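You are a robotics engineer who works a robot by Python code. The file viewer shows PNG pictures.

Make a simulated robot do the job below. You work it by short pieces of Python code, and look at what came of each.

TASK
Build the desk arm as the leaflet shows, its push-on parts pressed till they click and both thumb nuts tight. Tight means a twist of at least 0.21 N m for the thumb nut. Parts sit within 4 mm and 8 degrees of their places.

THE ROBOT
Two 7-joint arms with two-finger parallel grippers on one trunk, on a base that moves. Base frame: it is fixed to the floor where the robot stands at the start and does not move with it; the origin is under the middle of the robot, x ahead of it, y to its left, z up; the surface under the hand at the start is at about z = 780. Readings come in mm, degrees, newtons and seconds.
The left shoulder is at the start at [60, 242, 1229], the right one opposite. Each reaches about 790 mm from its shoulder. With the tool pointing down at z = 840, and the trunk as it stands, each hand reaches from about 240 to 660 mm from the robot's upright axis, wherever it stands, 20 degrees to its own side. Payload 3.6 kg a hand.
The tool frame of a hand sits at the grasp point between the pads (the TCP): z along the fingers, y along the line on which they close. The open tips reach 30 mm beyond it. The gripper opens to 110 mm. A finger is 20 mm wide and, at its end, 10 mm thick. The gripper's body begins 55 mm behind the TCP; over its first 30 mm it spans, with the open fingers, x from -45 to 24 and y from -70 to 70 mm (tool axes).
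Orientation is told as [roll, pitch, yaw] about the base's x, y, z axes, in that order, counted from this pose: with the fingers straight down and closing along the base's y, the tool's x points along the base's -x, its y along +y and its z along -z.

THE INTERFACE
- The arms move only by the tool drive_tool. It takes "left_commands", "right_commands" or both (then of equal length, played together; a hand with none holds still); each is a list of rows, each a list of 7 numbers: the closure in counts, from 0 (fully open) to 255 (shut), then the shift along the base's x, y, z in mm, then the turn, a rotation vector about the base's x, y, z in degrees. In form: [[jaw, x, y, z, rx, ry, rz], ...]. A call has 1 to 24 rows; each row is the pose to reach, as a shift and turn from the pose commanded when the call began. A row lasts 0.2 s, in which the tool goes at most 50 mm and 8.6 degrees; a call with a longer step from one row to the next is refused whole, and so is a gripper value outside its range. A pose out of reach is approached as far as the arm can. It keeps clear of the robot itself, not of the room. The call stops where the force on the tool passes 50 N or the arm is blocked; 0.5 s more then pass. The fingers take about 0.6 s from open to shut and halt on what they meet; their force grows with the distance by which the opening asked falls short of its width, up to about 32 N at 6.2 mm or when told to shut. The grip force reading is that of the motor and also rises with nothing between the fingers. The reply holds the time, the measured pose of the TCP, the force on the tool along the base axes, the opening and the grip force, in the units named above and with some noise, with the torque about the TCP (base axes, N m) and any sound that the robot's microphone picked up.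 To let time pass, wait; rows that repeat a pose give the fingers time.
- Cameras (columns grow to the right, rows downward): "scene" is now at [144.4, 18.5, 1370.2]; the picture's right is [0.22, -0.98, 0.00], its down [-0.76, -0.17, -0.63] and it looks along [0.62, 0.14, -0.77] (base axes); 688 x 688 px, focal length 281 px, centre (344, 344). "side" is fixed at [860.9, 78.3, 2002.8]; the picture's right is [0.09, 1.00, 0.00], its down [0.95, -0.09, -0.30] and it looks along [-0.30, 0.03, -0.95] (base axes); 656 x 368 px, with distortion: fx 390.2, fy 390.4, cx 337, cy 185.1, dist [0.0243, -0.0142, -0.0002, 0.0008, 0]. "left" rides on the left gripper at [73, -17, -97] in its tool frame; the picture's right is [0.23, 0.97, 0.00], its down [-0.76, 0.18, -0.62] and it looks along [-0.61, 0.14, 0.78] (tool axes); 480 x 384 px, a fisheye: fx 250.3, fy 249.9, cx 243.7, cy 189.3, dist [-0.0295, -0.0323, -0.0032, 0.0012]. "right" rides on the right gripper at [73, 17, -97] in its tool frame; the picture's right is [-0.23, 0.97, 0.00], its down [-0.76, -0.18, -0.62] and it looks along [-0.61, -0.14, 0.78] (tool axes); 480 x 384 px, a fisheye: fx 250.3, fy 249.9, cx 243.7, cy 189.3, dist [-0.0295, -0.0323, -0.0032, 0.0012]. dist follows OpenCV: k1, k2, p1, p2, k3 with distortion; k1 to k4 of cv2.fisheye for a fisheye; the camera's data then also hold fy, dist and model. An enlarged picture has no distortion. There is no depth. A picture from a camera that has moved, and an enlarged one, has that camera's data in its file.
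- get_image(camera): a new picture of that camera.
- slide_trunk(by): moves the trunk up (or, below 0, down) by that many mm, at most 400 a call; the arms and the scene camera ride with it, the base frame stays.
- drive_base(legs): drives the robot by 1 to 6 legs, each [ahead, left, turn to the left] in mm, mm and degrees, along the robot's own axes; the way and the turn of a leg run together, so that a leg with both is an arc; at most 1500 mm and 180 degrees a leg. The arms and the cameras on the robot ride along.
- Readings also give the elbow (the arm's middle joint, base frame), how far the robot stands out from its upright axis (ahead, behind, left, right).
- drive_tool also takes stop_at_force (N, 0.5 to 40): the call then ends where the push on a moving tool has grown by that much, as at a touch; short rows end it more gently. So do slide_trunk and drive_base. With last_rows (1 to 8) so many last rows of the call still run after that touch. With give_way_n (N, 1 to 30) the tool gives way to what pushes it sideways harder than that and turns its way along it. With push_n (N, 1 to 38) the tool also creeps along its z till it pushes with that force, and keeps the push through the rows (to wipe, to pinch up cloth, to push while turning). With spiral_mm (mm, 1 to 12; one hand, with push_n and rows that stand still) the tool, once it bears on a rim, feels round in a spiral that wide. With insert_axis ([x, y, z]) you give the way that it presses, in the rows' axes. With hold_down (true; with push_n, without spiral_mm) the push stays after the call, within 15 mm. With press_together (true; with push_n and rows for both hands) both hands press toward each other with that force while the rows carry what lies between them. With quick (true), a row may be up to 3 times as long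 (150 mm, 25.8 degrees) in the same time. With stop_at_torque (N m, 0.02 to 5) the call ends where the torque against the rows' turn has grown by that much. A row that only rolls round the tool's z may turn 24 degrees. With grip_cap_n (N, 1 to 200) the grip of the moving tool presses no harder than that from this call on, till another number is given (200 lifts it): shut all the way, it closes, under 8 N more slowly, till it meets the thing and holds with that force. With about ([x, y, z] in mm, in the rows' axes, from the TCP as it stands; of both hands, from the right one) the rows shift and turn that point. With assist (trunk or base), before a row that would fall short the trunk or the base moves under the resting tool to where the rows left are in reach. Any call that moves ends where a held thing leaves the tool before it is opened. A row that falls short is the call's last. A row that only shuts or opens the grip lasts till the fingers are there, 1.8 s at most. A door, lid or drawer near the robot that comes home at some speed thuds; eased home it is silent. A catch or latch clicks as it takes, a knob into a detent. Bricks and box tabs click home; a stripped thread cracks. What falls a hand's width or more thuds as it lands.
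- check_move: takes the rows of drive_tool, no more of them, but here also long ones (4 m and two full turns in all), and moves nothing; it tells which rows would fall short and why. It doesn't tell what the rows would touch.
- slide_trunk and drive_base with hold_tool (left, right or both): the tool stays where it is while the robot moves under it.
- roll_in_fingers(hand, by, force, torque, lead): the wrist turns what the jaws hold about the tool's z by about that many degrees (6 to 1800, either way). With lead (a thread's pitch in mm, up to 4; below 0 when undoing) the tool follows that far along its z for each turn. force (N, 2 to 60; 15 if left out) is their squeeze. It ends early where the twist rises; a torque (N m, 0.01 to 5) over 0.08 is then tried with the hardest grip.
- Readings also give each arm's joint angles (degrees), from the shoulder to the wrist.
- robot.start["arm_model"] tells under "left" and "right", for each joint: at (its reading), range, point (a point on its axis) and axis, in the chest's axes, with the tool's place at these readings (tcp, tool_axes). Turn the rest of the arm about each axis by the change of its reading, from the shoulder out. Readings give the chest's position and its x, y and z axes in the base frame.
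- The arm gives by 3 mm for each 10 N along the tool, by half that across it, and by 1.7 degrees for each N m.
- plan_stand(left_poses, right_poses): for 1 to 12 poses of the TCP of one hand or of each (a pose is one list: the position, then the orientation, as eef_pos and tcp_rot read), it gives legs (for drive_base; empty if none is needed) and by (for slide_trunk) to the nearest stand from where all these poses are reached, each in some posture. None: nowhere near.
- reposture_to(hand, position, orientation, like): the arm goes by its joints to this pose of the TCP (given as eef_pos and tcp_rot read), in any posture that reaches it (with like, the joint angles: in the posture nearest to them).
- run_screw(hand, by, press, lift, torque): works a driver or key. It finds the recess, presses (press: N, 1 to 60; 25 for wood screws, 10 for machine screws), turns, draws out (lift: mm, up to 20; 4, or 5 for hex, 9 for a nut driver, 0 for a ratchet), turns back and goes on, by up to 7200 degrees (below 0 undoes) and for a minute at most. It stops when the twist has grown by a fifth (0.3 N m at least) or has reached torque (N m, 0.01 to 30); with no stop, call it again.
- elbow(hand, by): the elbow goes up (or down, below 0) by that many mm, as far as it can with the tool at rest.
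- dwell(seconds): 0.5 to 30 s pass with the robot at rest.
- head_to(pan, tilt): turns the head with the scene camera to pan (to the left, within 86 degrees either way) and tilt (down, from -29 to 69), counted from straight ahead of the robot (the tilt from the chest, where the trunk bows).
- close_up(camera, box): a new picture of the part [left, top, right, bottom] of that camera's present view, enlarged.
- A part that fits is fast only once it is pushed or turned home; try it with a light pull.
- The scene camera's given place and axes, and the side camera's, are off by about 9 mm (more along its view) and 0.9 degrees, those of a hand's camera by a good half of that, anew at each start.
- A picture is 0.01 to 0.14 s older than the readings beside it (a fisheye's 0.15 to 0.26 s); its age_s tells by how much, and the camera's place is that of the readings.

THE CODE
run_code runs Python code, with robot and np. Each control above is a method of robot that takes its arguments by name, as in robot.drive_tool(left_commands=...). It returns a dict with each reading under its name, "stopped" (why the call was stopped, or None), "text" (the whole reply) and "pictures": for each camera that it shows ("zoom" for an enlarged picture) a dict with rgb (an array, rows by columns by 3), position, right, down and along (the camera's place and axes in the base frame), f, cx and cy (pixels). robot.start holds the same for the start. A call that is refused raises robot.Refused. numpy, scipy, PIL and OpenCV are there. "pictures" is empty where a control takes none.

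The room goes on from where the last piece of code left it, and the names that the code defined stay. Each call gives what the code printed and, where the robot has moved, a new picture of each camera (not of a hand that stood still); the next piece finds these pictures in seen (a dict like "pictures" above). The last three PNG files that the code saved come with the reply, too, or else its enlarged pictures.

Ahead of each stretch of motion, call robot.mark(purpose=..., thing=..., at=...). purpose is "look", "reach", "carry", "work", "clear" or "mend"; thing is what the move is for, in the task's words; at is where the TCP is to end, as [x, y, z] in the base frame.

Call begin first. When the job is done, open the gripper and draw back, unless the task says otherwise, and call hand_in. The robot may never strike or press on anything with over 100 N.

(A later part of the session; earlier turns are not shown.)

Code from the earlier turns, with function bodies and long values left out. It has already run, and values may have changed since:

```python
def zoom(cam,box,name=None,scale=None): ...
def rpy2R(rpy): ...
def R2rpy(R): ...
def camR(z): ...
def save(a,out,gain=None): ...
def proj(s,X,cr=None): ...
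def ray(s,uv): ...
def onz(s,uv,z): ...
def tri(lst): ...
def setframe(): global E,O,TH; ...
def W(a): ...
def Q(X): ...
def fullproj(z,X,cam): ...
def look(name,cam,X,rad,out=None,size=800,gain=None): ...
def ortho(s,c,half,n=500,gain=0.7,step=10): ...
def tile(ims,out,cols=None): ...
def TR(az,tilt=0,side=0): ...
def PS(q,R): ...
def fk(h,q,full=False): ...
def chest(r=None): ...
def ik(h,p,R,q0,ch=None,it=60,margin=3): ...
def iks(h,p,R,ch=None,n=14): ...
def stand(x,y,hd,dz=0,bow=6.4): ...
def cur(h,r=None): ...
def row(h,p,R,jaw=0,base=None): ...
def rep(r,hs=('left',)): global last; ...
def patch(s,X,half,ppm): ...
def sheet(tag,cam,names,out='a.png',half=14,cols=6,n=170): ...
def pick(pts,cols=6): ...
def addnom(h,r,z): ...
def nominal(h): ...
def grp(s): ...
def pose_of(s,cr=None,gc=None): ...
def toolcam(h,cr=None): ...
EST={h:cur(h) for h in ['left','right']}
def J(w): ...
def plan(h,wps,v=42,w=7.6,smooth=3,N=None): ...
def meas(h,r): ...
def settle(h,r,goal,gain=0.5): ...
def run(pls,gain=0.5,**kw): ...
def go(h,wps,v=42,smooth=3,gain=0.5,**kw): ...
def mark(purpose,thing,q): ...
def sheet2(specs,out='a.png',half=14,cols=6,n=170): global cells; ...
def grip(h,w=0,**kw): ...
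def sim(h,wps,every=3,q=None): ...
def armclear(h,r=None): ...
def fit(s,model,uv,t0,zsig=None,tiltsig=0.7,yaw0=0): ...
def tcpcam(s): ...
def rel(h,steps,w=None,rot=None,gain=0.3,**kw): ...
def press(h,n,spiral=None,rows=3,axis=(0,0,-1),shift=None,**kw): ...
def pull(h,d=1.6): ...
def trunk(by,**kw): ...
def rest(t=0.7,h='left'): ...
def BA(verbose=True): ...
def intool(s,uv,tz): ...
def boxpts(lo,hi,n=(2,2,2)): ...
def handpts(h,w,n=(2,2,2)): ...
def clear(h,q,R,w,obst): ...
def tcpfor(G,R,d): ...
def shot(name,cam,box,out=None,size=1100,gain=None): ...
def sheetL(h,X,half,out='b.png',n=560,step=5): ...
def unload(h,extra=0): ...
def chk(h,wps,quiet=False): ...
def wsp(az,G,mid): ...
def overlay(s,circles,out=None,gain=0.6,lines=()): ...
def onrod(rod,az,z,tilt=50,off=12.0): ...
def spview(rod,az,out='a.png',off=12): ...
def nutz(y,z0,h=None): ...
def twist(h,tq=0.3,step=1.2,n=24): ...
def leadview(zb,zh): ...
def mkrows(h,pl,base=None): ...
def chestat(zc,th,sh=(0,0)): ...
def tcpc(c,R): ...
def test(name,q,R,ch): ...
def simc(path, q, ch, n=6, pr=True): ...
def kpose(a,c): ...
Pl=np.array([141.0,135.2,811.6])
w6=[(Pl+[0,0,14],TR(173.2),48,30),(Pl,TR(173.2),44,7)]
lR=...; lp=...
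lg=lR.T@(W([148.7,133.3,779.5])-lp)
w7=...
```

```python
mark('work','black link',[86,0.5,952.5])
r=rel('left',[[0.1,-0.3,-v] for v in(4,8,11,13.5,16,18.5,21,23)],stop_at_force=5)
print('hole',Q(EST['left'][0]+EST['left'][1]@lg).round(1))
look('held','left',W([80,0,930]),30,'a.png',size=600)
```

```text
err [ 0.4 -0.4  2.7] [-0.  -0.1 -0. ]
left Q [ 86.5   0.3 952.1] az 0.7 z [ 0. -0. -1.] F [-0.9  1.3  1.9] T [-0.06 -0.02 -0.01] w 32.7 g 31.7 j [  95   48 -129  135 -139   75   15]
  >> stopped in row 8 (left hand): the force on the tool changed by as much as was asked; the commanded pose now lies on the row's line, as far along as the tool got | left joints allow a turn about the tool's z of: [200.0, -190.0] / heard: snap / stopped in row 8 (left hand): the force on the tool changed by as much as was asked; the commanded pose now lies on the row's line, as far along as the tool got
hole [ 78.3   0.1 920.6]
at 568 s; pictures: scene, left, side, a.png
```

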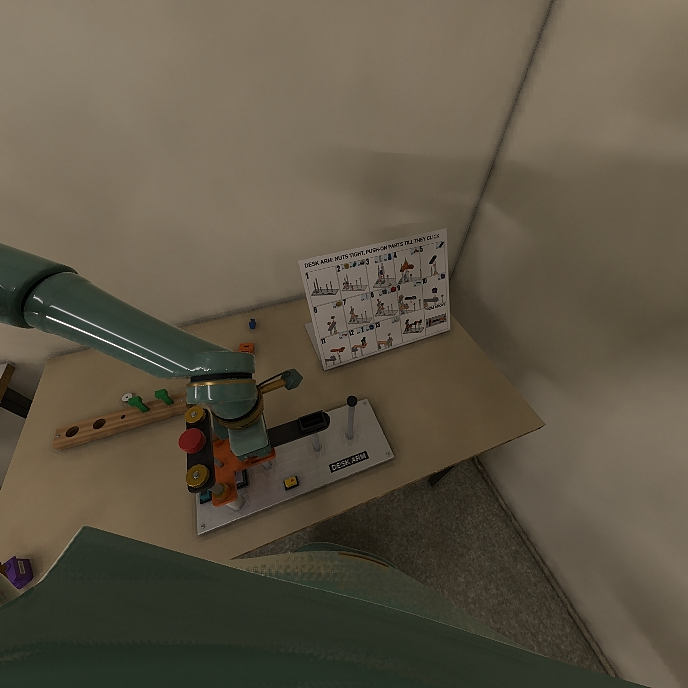

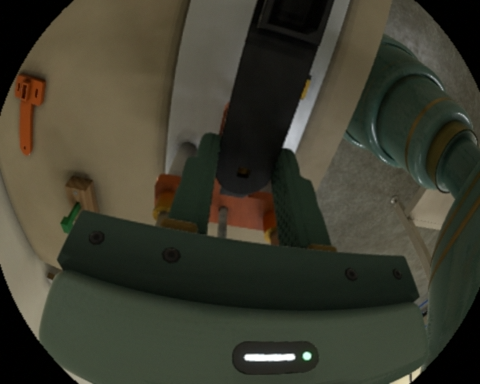

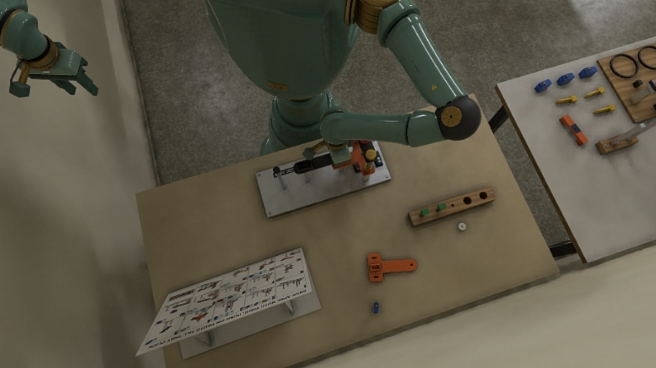

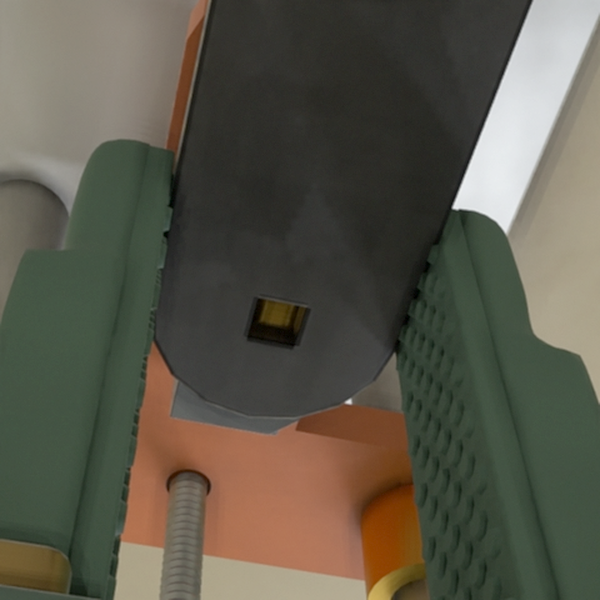

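```python
r=pull('left',2.0); print([l for l in r['text'].split('\n') if 'mean' in l])
r=rel('left',[[0,0,-1.3],[0,0,-2.4]])
look('p1','side',W([-377,-28,810]),45,size=900); look('p2','scene',W([-377,-28,805]),45,'a.png',size=700)
tile([ortho('p1',[-377,-28,814.5],35,600,step=5),ortho('p2',[-377,-28,814.5],35,600,step=5)],'b.png')
```

```text
left Q [ 85.4   0.9 954.4] az 0.7 z [ 0. -0. -1.] F [-0.8 -1.4 -1.9] T [-0.05 -0.05  0.01] w 32.7 g 32.2 j [  95   48 -129  135 -139   75   15]
  >> None | left joints allow a turn about the tool's z of: [200.0, -190.0]
   rose 2.3
['left_mean force: [-0.94, 0.47, -2.74]', 'right_mean force: [0.3, 0.1, 0.23]']
   err [0.7 0.  1.3] [0.1 0.1 0. ]
left Q [ 86.1   1.  953.3] az 0.7 z [ 0. -0. -1.] F [ 0.6 -0.   1. ] T [0.02 0.05 0.02] w 32.7 g 31.8 j [  95   48 -129  135 -139   75   16]
  >> None | left joints allow a turn about the tool's z of: [200.0, -190.0]
at 569 s; pictures: scene, side, a.png, b.png
```

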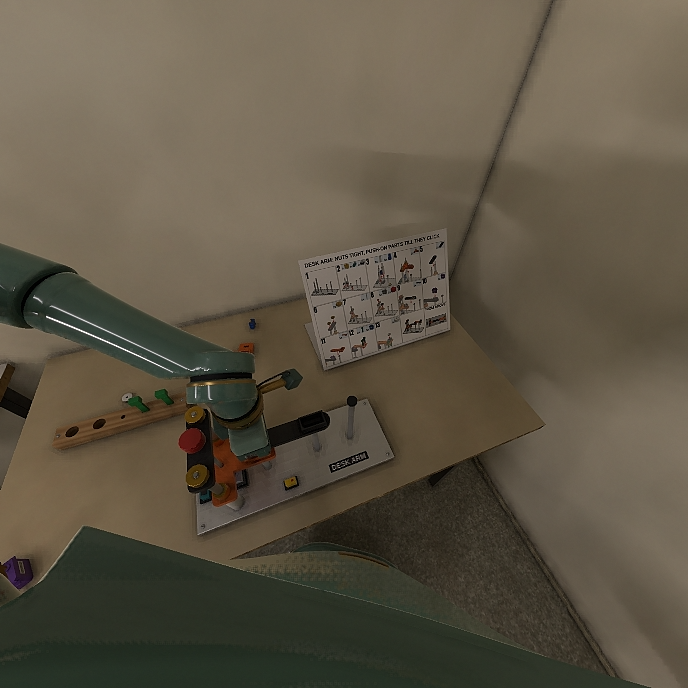

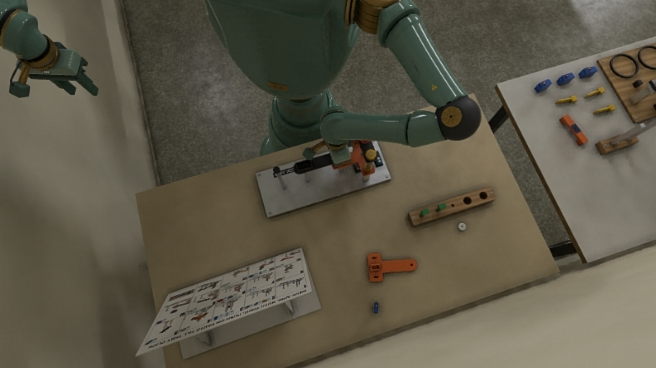

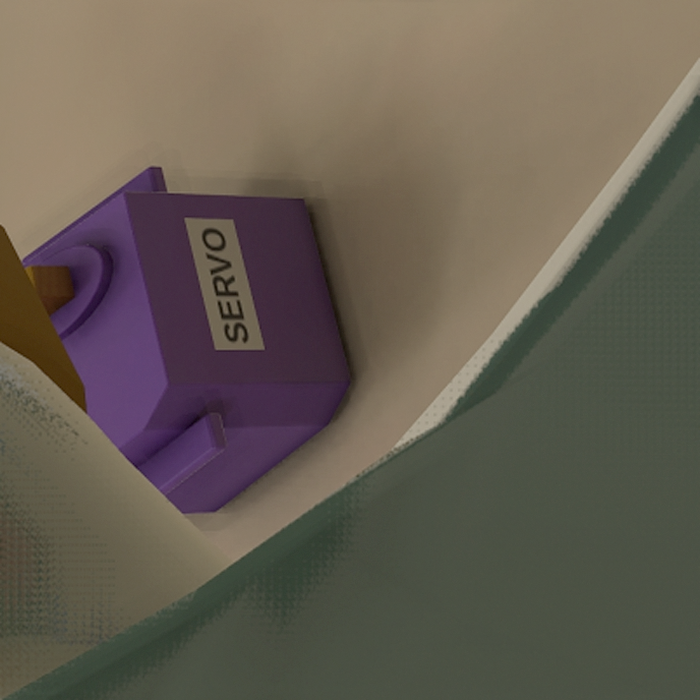

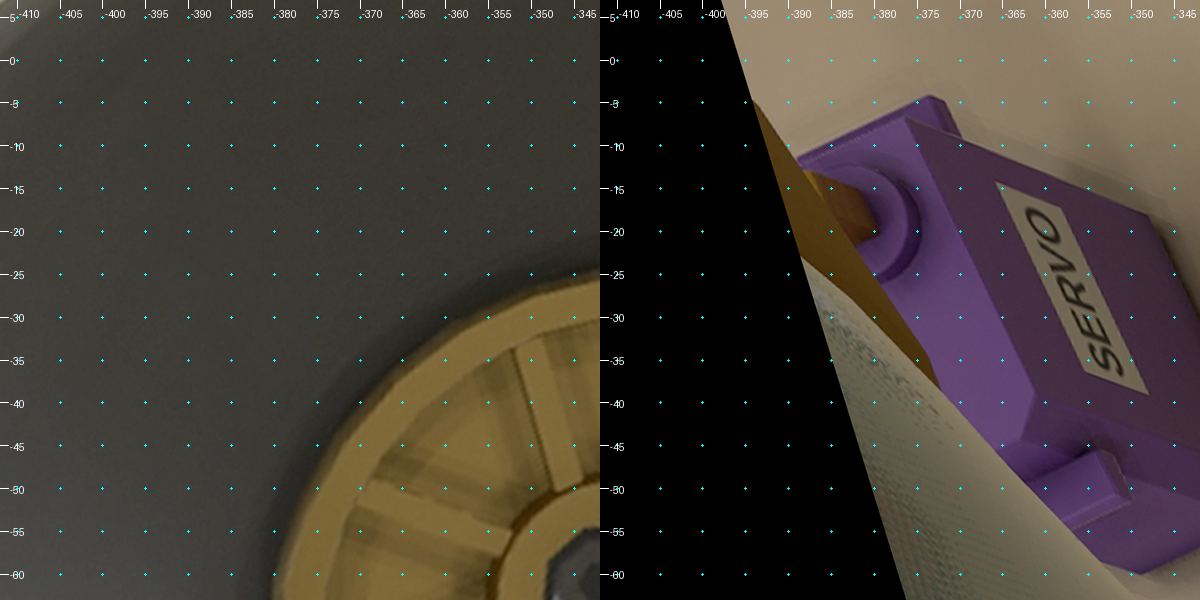

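```python
Pp=np.array([-377.4,-28.2,830.0])
p0=Q(EST['left'][0])
w8=[(p0+[2,0,30],TR(0),48,25),([75,100,1000],TR(15),46),([-60,140,1000],TR(50),44),([-290,40,920],TR(100),42),(Pp+[0,0,38],TR(115.2),42)]
ok=chk('left',w8); q=sim('left',w8,3)
if ok:
    mark('clear','black link',p0+[2,0,30]); grip('left',46)
    mark('reach','purple servo',Pp)
    go('left',w8); rest(0.7)
    sheetL('left',[-377.4,-28.2,814.5],32,'b.png',n=700)
    look('sc','scene',W([140,0,925]),85,'a.png',size=1000)
```

```text
left 20 rows: every row is in reach
0 [ 86.   1. 960.] [  96.   48. -129.  135. -138.   75.   15.] e0.000 [-135.  126. 1289.]
3 [ 76.  68. 994.] [ 104.   57. -127.  129. -126.   76.    6.] e0.000 [-178.  114. 1314.]
6 [   9.  120. 1000.] [ 108.   72. -129.  125. -124.   79.    7.] e0.000 [-252.   76. 1309.]
9 [-82. 128. 991.] [ 111.   91. -131.  125. -129.   83.   10.] e0.000 [-324.    6. 1285.]
12 [-185.   86.  956.] [ 107.  114. -131.  126. -136.   83.   13.] e0.000 [-373. -106. 1254.]
15 [-287.   38.  919.] [ 105.  132. -132.  118. -136.   77.   14.] e0.000 [-379. -203. 1240.]
18 [-368.  -21.  874.] [ 107.  143. -135.  106. -132.   69.   10.] e0.000 [-365. -262. 1223.]
19 [-377.  -28.  868.] [ 108.  144. -135.  104. -131.   68.    9.] e0.000 [-362. -268. 1220.]
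   err [ 0.9 -0.1  0.5] [0.1 0.1 0. ]
left Q [ 86.5   0.9 952.9] az 0.7 z [ 0. -0. -1.] F [ 0.3  0.5 -0.2] T [-0.02 -0.01 -0.02] w 45.8 g 0.0 j [  95   48 -129  135 -139   75   16]
  >> None | left joints allow a turn about the tool's z of: [200.0, -190.0]
   err [-0.  -0.6  1.5] [ 0.   0.  -0.1]
left Q [-377.4  -28.8  869.5] az 115.1 z [ 0.  0. -1.] F [ 0.  -0.3 -0.3] T [0.01 0.01 0.  ] w 41.8 g 0.0 j [  99  137 -138  104 -123   56   17]
  >> None | left joints allow a turn about the tool's z of: [210.0, -160.0]
   err [ 0.1 -0.2  1. ] [-0.   0.1 -0.2]
left Q [-377.3  -28.8  869.7] az 115.0 z [-0. -0. -1.] F [0.  0.  0.2] T [-0.    0.03 -0.03] w 41.8 g 0.1 j [  99  137 -138  104 -123   57   18]
tcp [-377.4  -28.7  869.3]
at 575 s; pictures: scene, left, side, b.png, a.png
```

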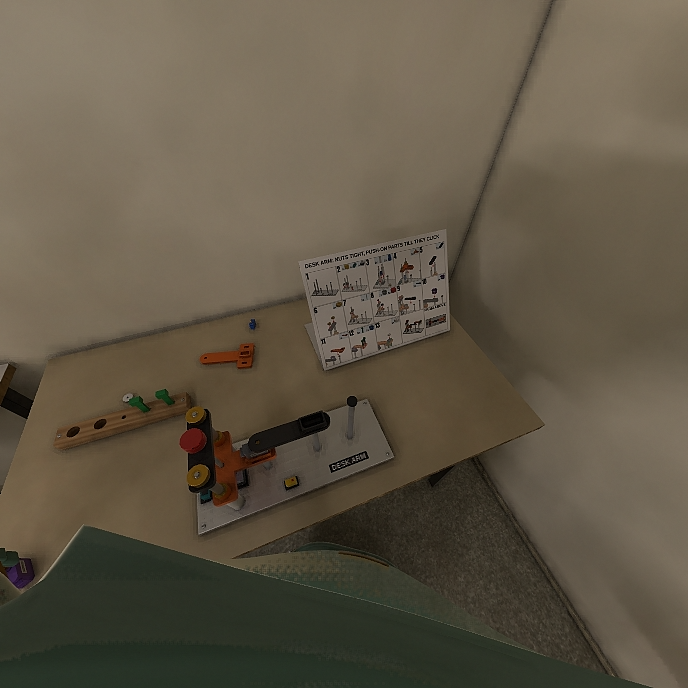

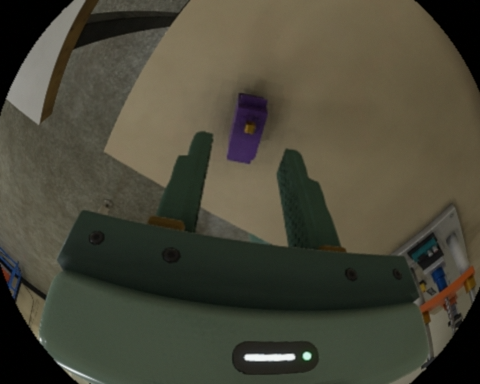

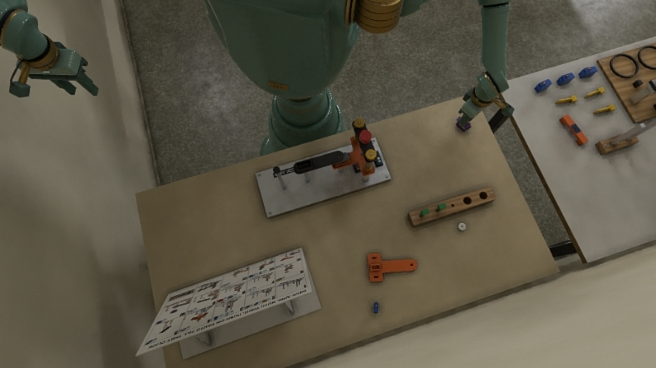

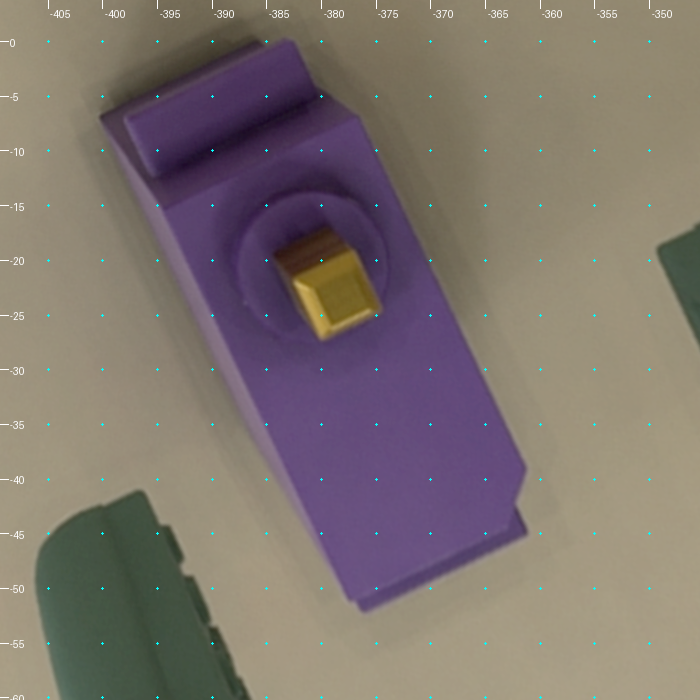

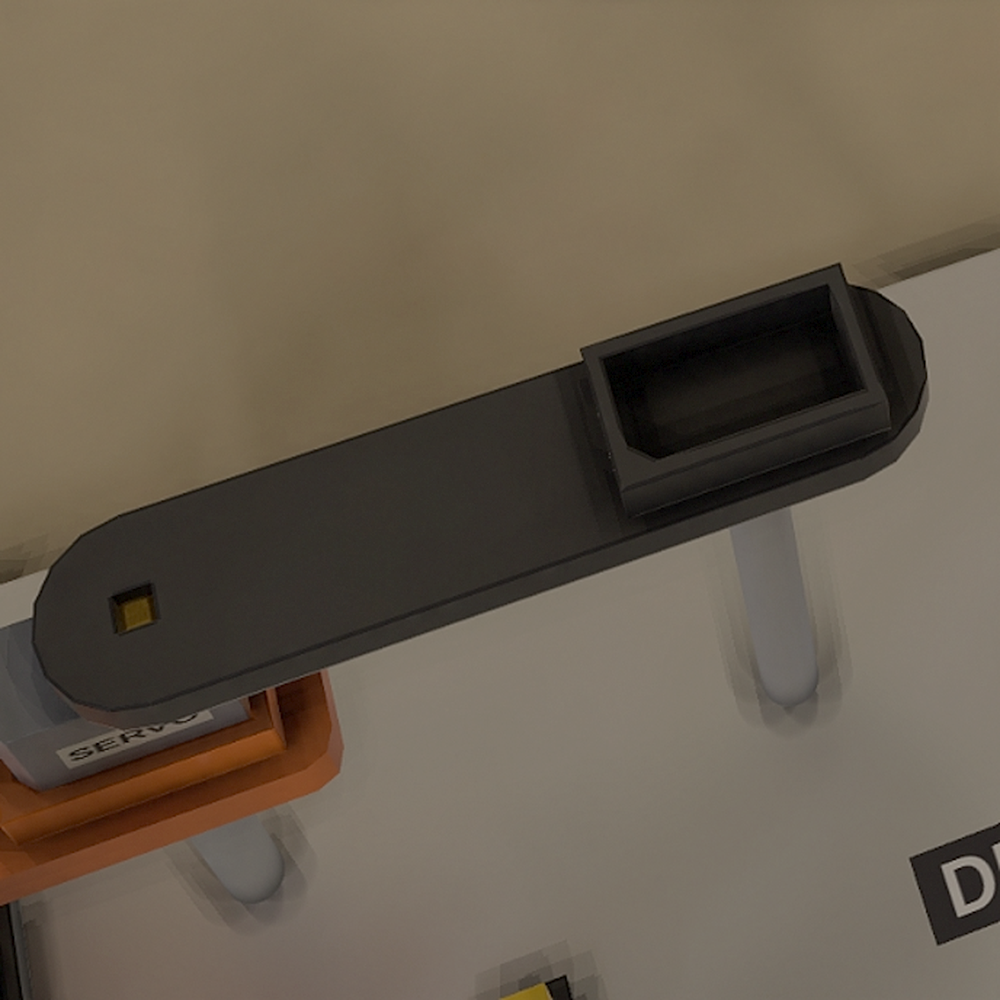

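```python
Pp=np.array([-377.0,-28.8,829.5])
go('left',[(Pp+[0,0,10],TR(115.4),36,20),(Pp,TR(115.4),32,8)]); grip('left',0)
look('held','left',W([-377,-28.8,814.5]),40); print('tcp',Q(tcpcam('held')[0]).round(1)); pp,pR=EST['left']
look('s1','scene',W([183,0,940]),35,size=800); look('s2','side',W([183,0,940]),35,size=800)
tile([ortho('held',[-377,-28.8,814.5],30,500,step=5),ortho('s1',[183,0,943],30,500,step=5,gain=0.5),ortho('s2',[183,0,943],30,500,step=5,gain=0.5)],'b.png')
```

```text
err [ 2.   0.4 -1.1] [-0.2  0.   0.4]
left Q [-375.   -28.4  828.4] az 115.8 z [-0. -0. -1.] F [-0.1 -0.1  0. ] T [0.   0.02 0.03] w 31.8 g 0.1 j [ 107  136 -147   97 -125   53   19]
  >> None | left joints allow a turn about the tool's z of: [190.0, -160.0]
   err [ 0.7 -1.2  0.5] [-0.1  0.   0.2]
left Q [-375.3  -29.7  829.5] az 115.8 z [-0. -0. -1.] F [ 0.1 -0.1  1.5] T [ 0.02 -0.    0.01] w 19.0 g 32.2 j [ 106  136 -147   97 -125   53   19]
  >> None | left joints allow a turn about the tool's z of: [190.0, -160.0]
tcp [-375.8  -28.9  829.1]
at 577 s; pictures: scene, left, side, b.png
```

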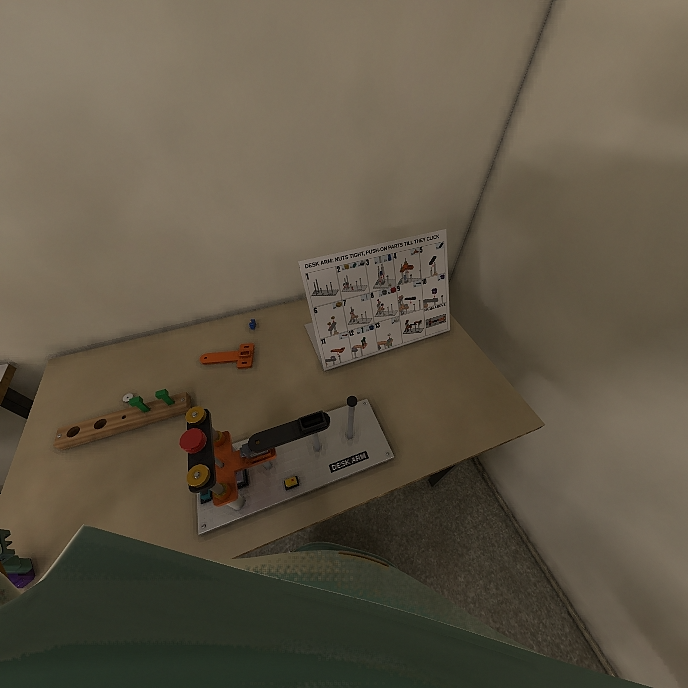

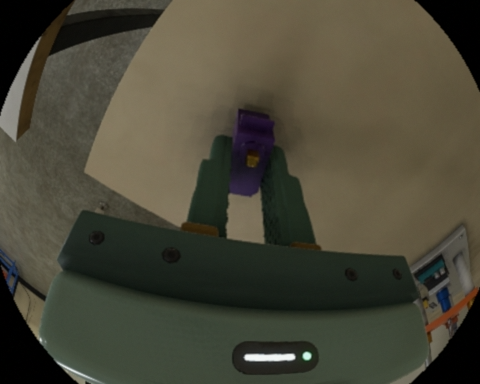

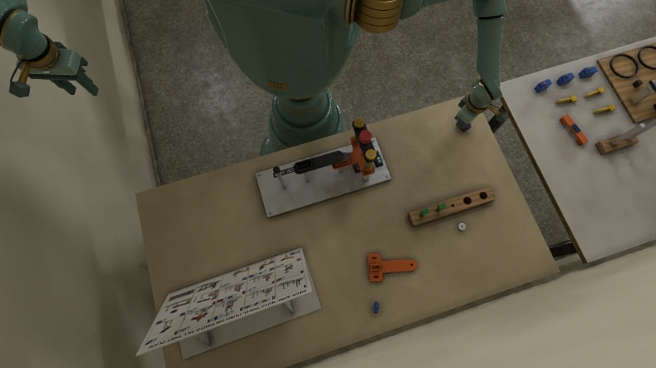

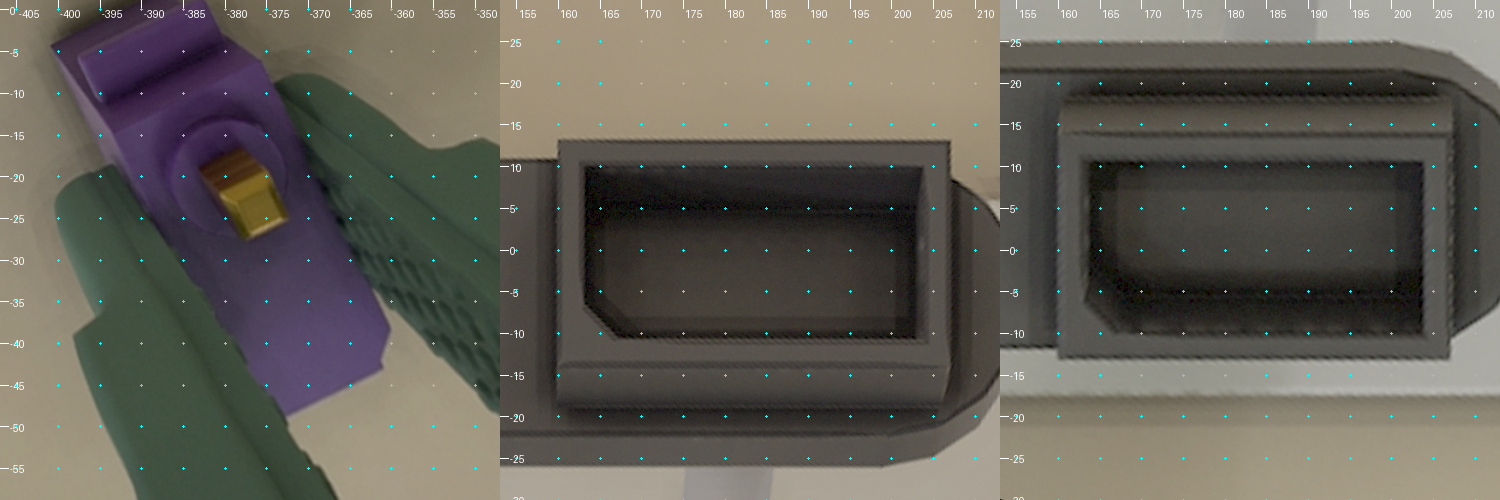

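```python
w9=[([-374,-26,865],TR(114),None,25),([-260,70,960],TR(85)),([-60,150,1015],TR(45)),([110,110,1025],TR(15)),([182.8,3,1018],TR(0.2)),([182.8,0.2,1000],TR(0.2),None,12)]
ok=chk('left',w9); q=sim('left',w9,4)
if ok:
    mark('carry','purple servo',[182.8,0.2,980])
    go('left',w9); armclear('left'); rest(0.8)
    look('held','left',W([190,0,950]),45,'a.png',size=800); tc=Q(tcpcam('held')[0]); print('tcp',tc.round(1))
    tile([ortho('held',[190,0,942.3],30,600,step=5,gain=0.5),ortho('held',[190,0,tc[2]-49.6],30,600,step=5,gain=0.5)],'b.png')
    look('sc','scene',W([183,0,950]),45,'c.png',size=800)
```

```text
left 22 rows: every row is in reach
0 [-375.  -28.  837.] [ 105.  136. -145.   98. -124.   54.   19.] e0.000 [-375. -229. 1235.]
4 [-306.   31.  921.] [  92.  127. -129.  116. -126.   64.   16.] e0.000 [-385. -185. 1287.]
8 [-176.  104.  983.] [  89.  108. -113.  125. -128.   79.    9.] e0.000 [-367.  -76. 1295.]
12 [ -24.  141. 1017.] [  92.   80. -107.  123. -127.   89.   -1.] e0.000 [-285.   48. 1290.]
16 [ 124.   84. 1023.] [  92.   53. -106.  122. -127.   91.   -1.] e0.000 [-154.  121. 1287.]
20 [ 183.    1. 1004.] [  88.   36. -106.  125. -132.   92.    6.] e0.001 [ -66.  130. 1267.]
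21 [ 183.    0. 1000.] [  88.   36. -107.  124. -133.   91.    7.] e0.000 [ -65.  130. 1265.]
   err [ 0.1  0.2 -1.1] [-0.1 -0.3  0.1]
left Q [182.9   0.4 998.9] az 0.3 z [ 0.01 -0.   -1.  ] F [ 0.7  0.  -0.8] T [0. 0. 0.] w 19.0 g 31.7 j [  88   36 -106  125 -133   92    6]
  >> None | left joints allow a turn about the tool's z of: [200.0, -190.0]
elbow [ -70.  131. 1264.] wrist [ 182.    0. 1191.] forearm axis to rods [250. 229.]
   err [ 0.1  0.2 -0.4] [-0.  -0.2  0. ]
left Q [183.    0.4 999.1] az 0.3 z [ 0.01 -0.   -1.  ] F [ 0.2  0.7 -1. ] T [-0.   -0.02  0.01] w 19.0 g 31.8 j [  88   36 -106  125 -133   92    6]
tcp [182.9   0.4 999.2]
at 583 s; pictures: scene, left, side, a.png, b.png, c.png
```

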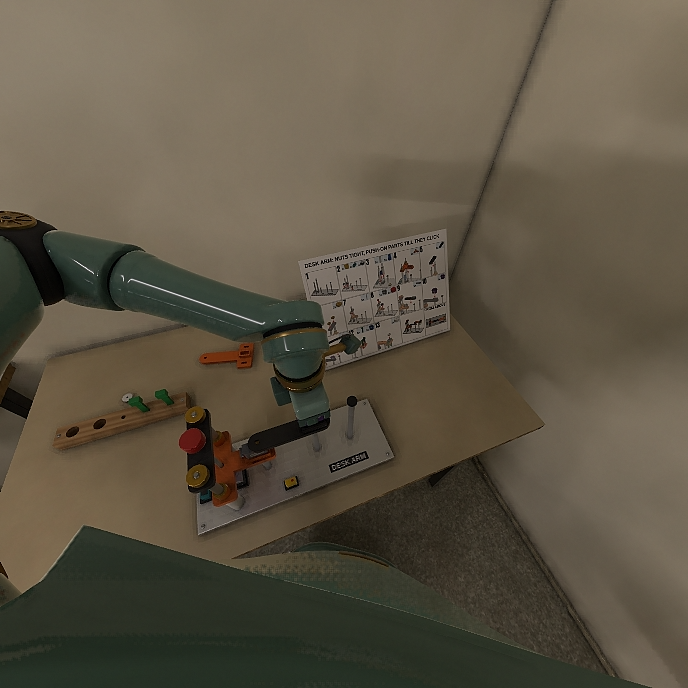

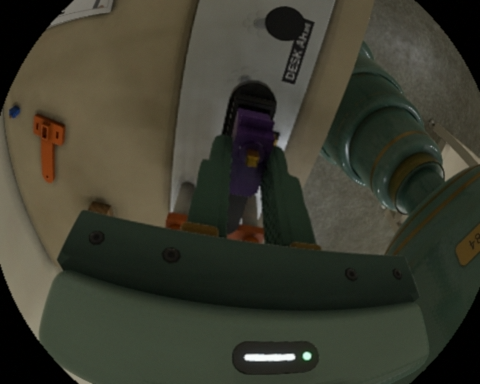

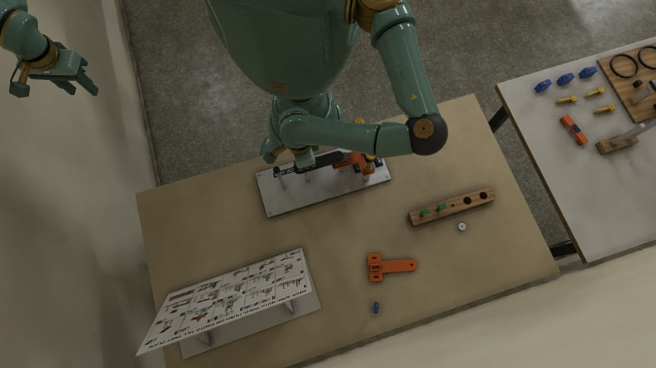

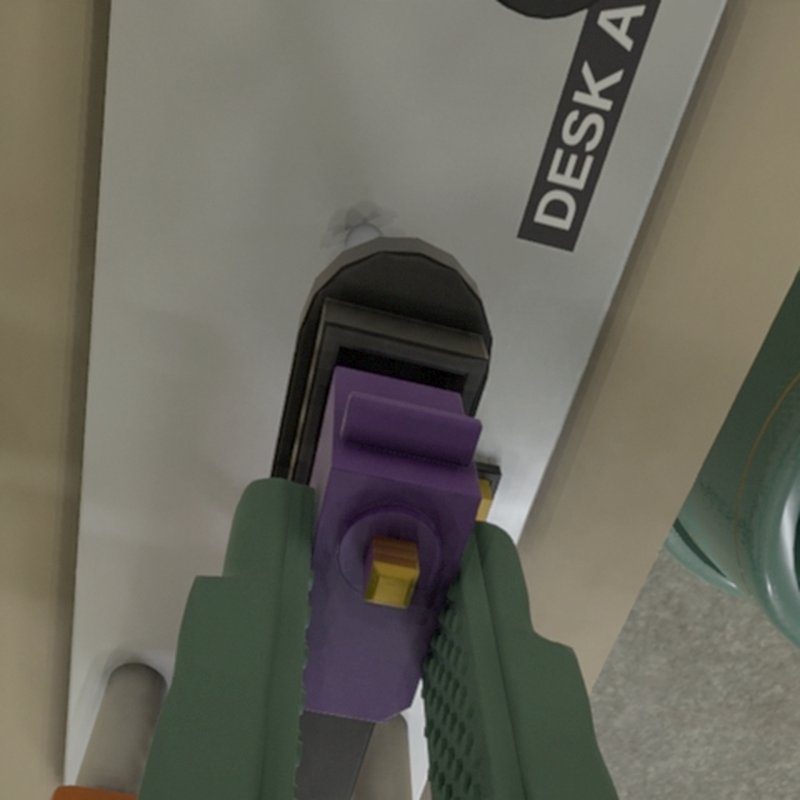

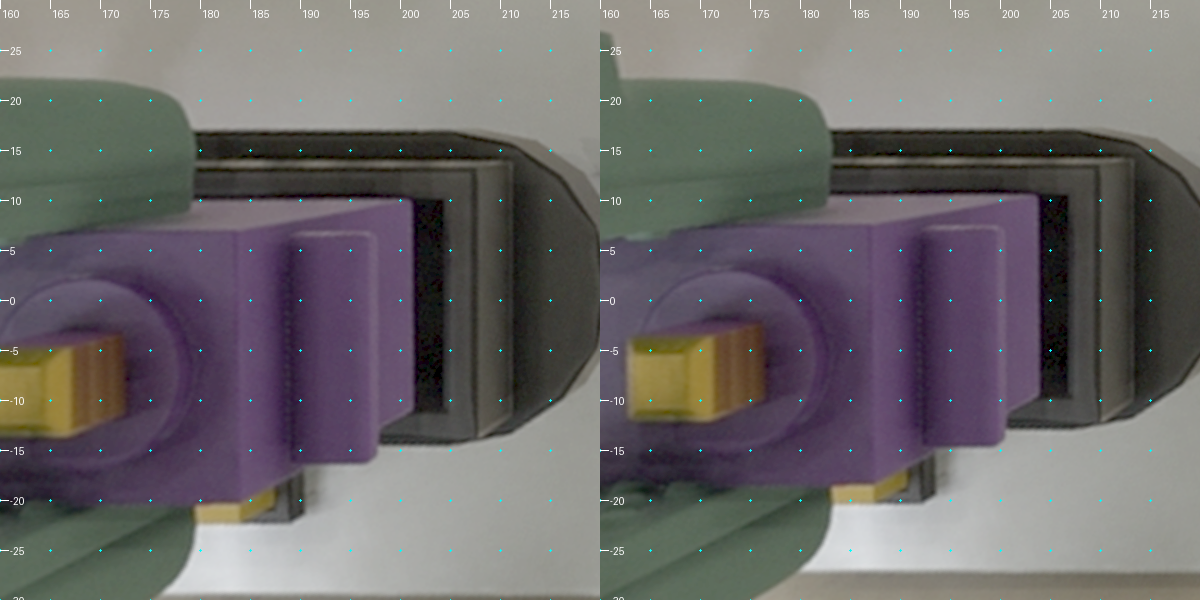

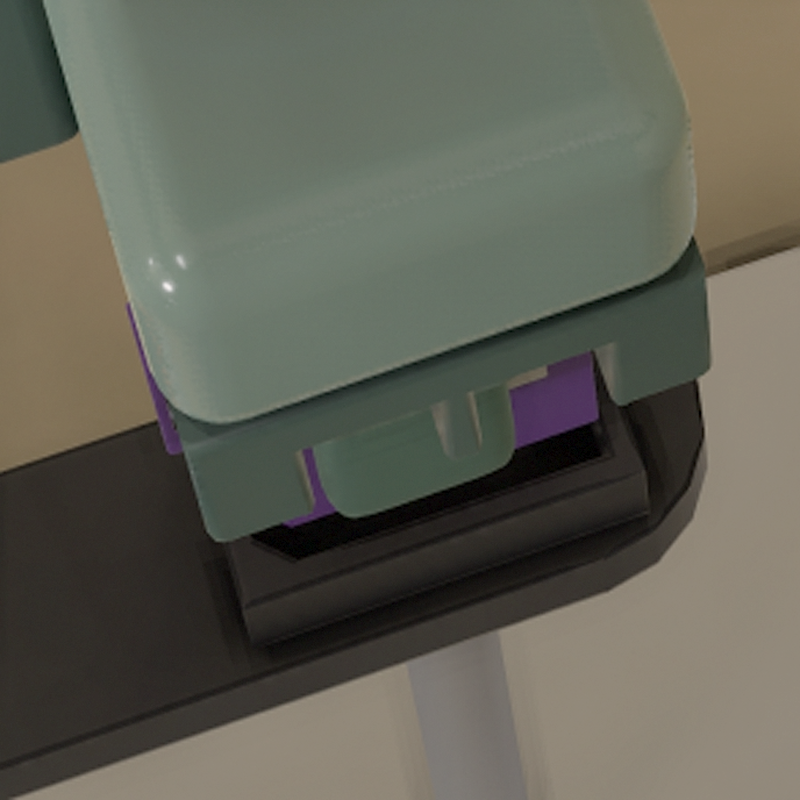

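```python
mark('work','purple servo',[182.9,-0.4,980])
r=rel('left',[[-0.1,-0.8,-v] for v in(3,6,9,12,15,18,21,22.5)],stop_at_force=6)
look('held','left',W([190,0,950]),40,'a.png',size=600)
```

```text
err [-1.6 -0.2  5.1] [-0.   0.   0.1]
left Q [181.2  -0.6 981.8] az 0.4 z [ 0. -0. -1.] F [ 1.9 -1.   0.1] T [-0.03 -0.04  0.08] w 19.0 g 31.7 j [  86   36 -107  124 -135   90    7]
  >> stopped in row 8 (left hand): the force on the tool changed by as much as was asked; the commanded pose now lies on the row's line, as far along as the tool got | left joints allow a turn about the tool's z of: [200.0, -190.0] / heard: snap / stopped in row 8 (left hand): the force on the tool changed by as much as was asked; the commanded pose now lies on the row's line, as far along as the tool got
at 585 s; pictures: scene, left, side, a.png
```

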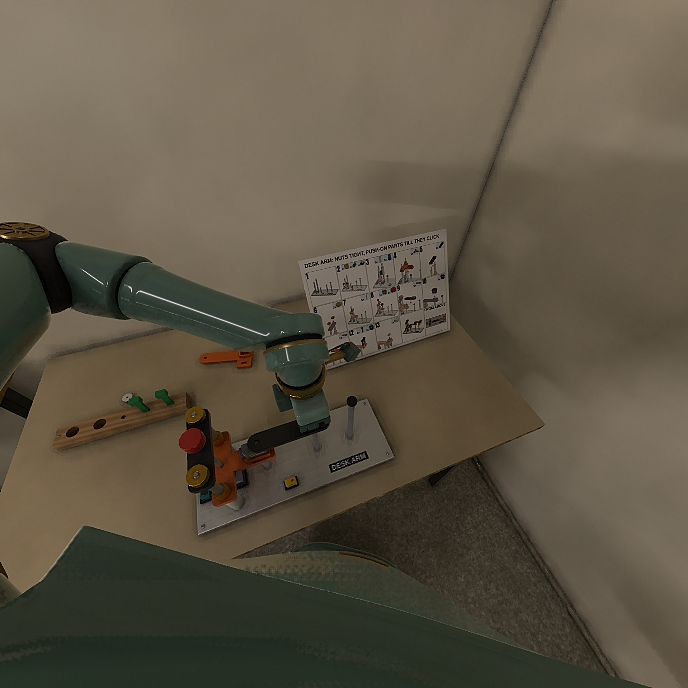

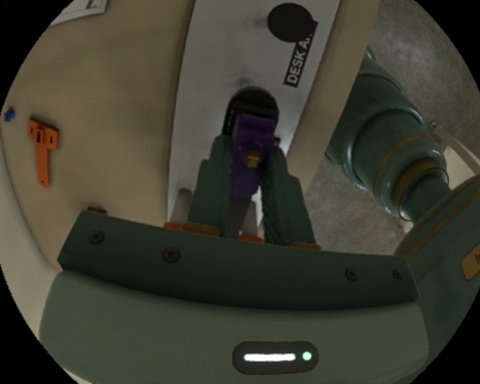

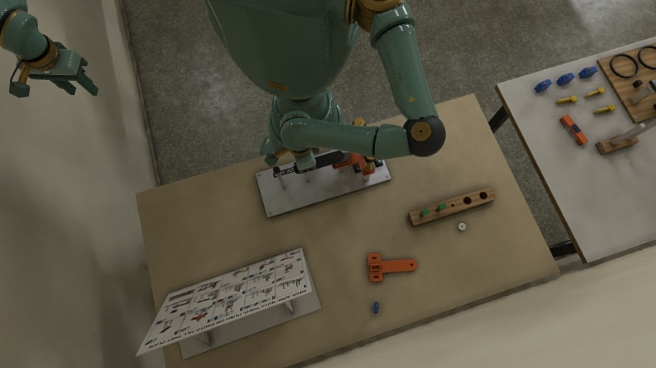

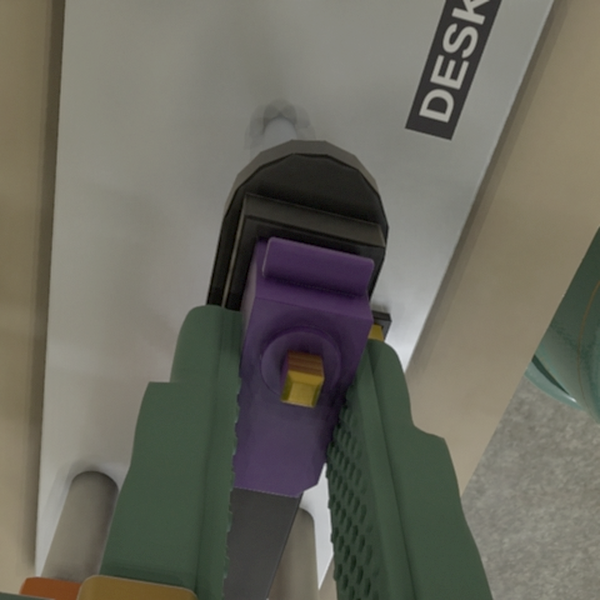

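```python
r=pull('left',1.1); print([l for l in r['text'].split('\n') if 'left_mean' in l])
r=rel('left',[[0.3,0,-1.0],[0.5,0,-1.8]])
look('o1','side',W([20,345,790]),90,'a.png',size=1300); look('o2','scene',W([20,345,790]),90,size=1000)
tile([ortho('o1',[20,345,788.5],85,800,step=10),ortho('o2',[20,345,788.5],85,800,step=10)],'b.png')
```

```text
left Q [181.2  -0.5 981.8] az 0.4 z [ 0. -0. -1.] F [ 1.9  0.5 -0.5] T [ 0.   -0.03  0.08] w 19.0 g 31.8 j [  86   36 -107  124 -135   90    7]
  >> None | left joints allow a turn about the tool's z of: [200.0, -190.0]
   rose 0.0
['left_mean force: [-0.01, -1.33, -0.53]']
   err [-0.2  0.1  1.5] [-0.1  0.3  0.1]
left Q [181.6  -0.4 981.5] az 0.5 z [-0. -0. -1.] F [ 0.4 -0.8  0.1] T [-0.   -0.06  0.31] w 19.0 g 31.9 j [  86   36 -107  124 -134   90    7]
  >> None | left joints allow a turn about the tool's z of: [200.0, -190.0]
at 587 s; pictures: scene, side, a.png, b.png
```

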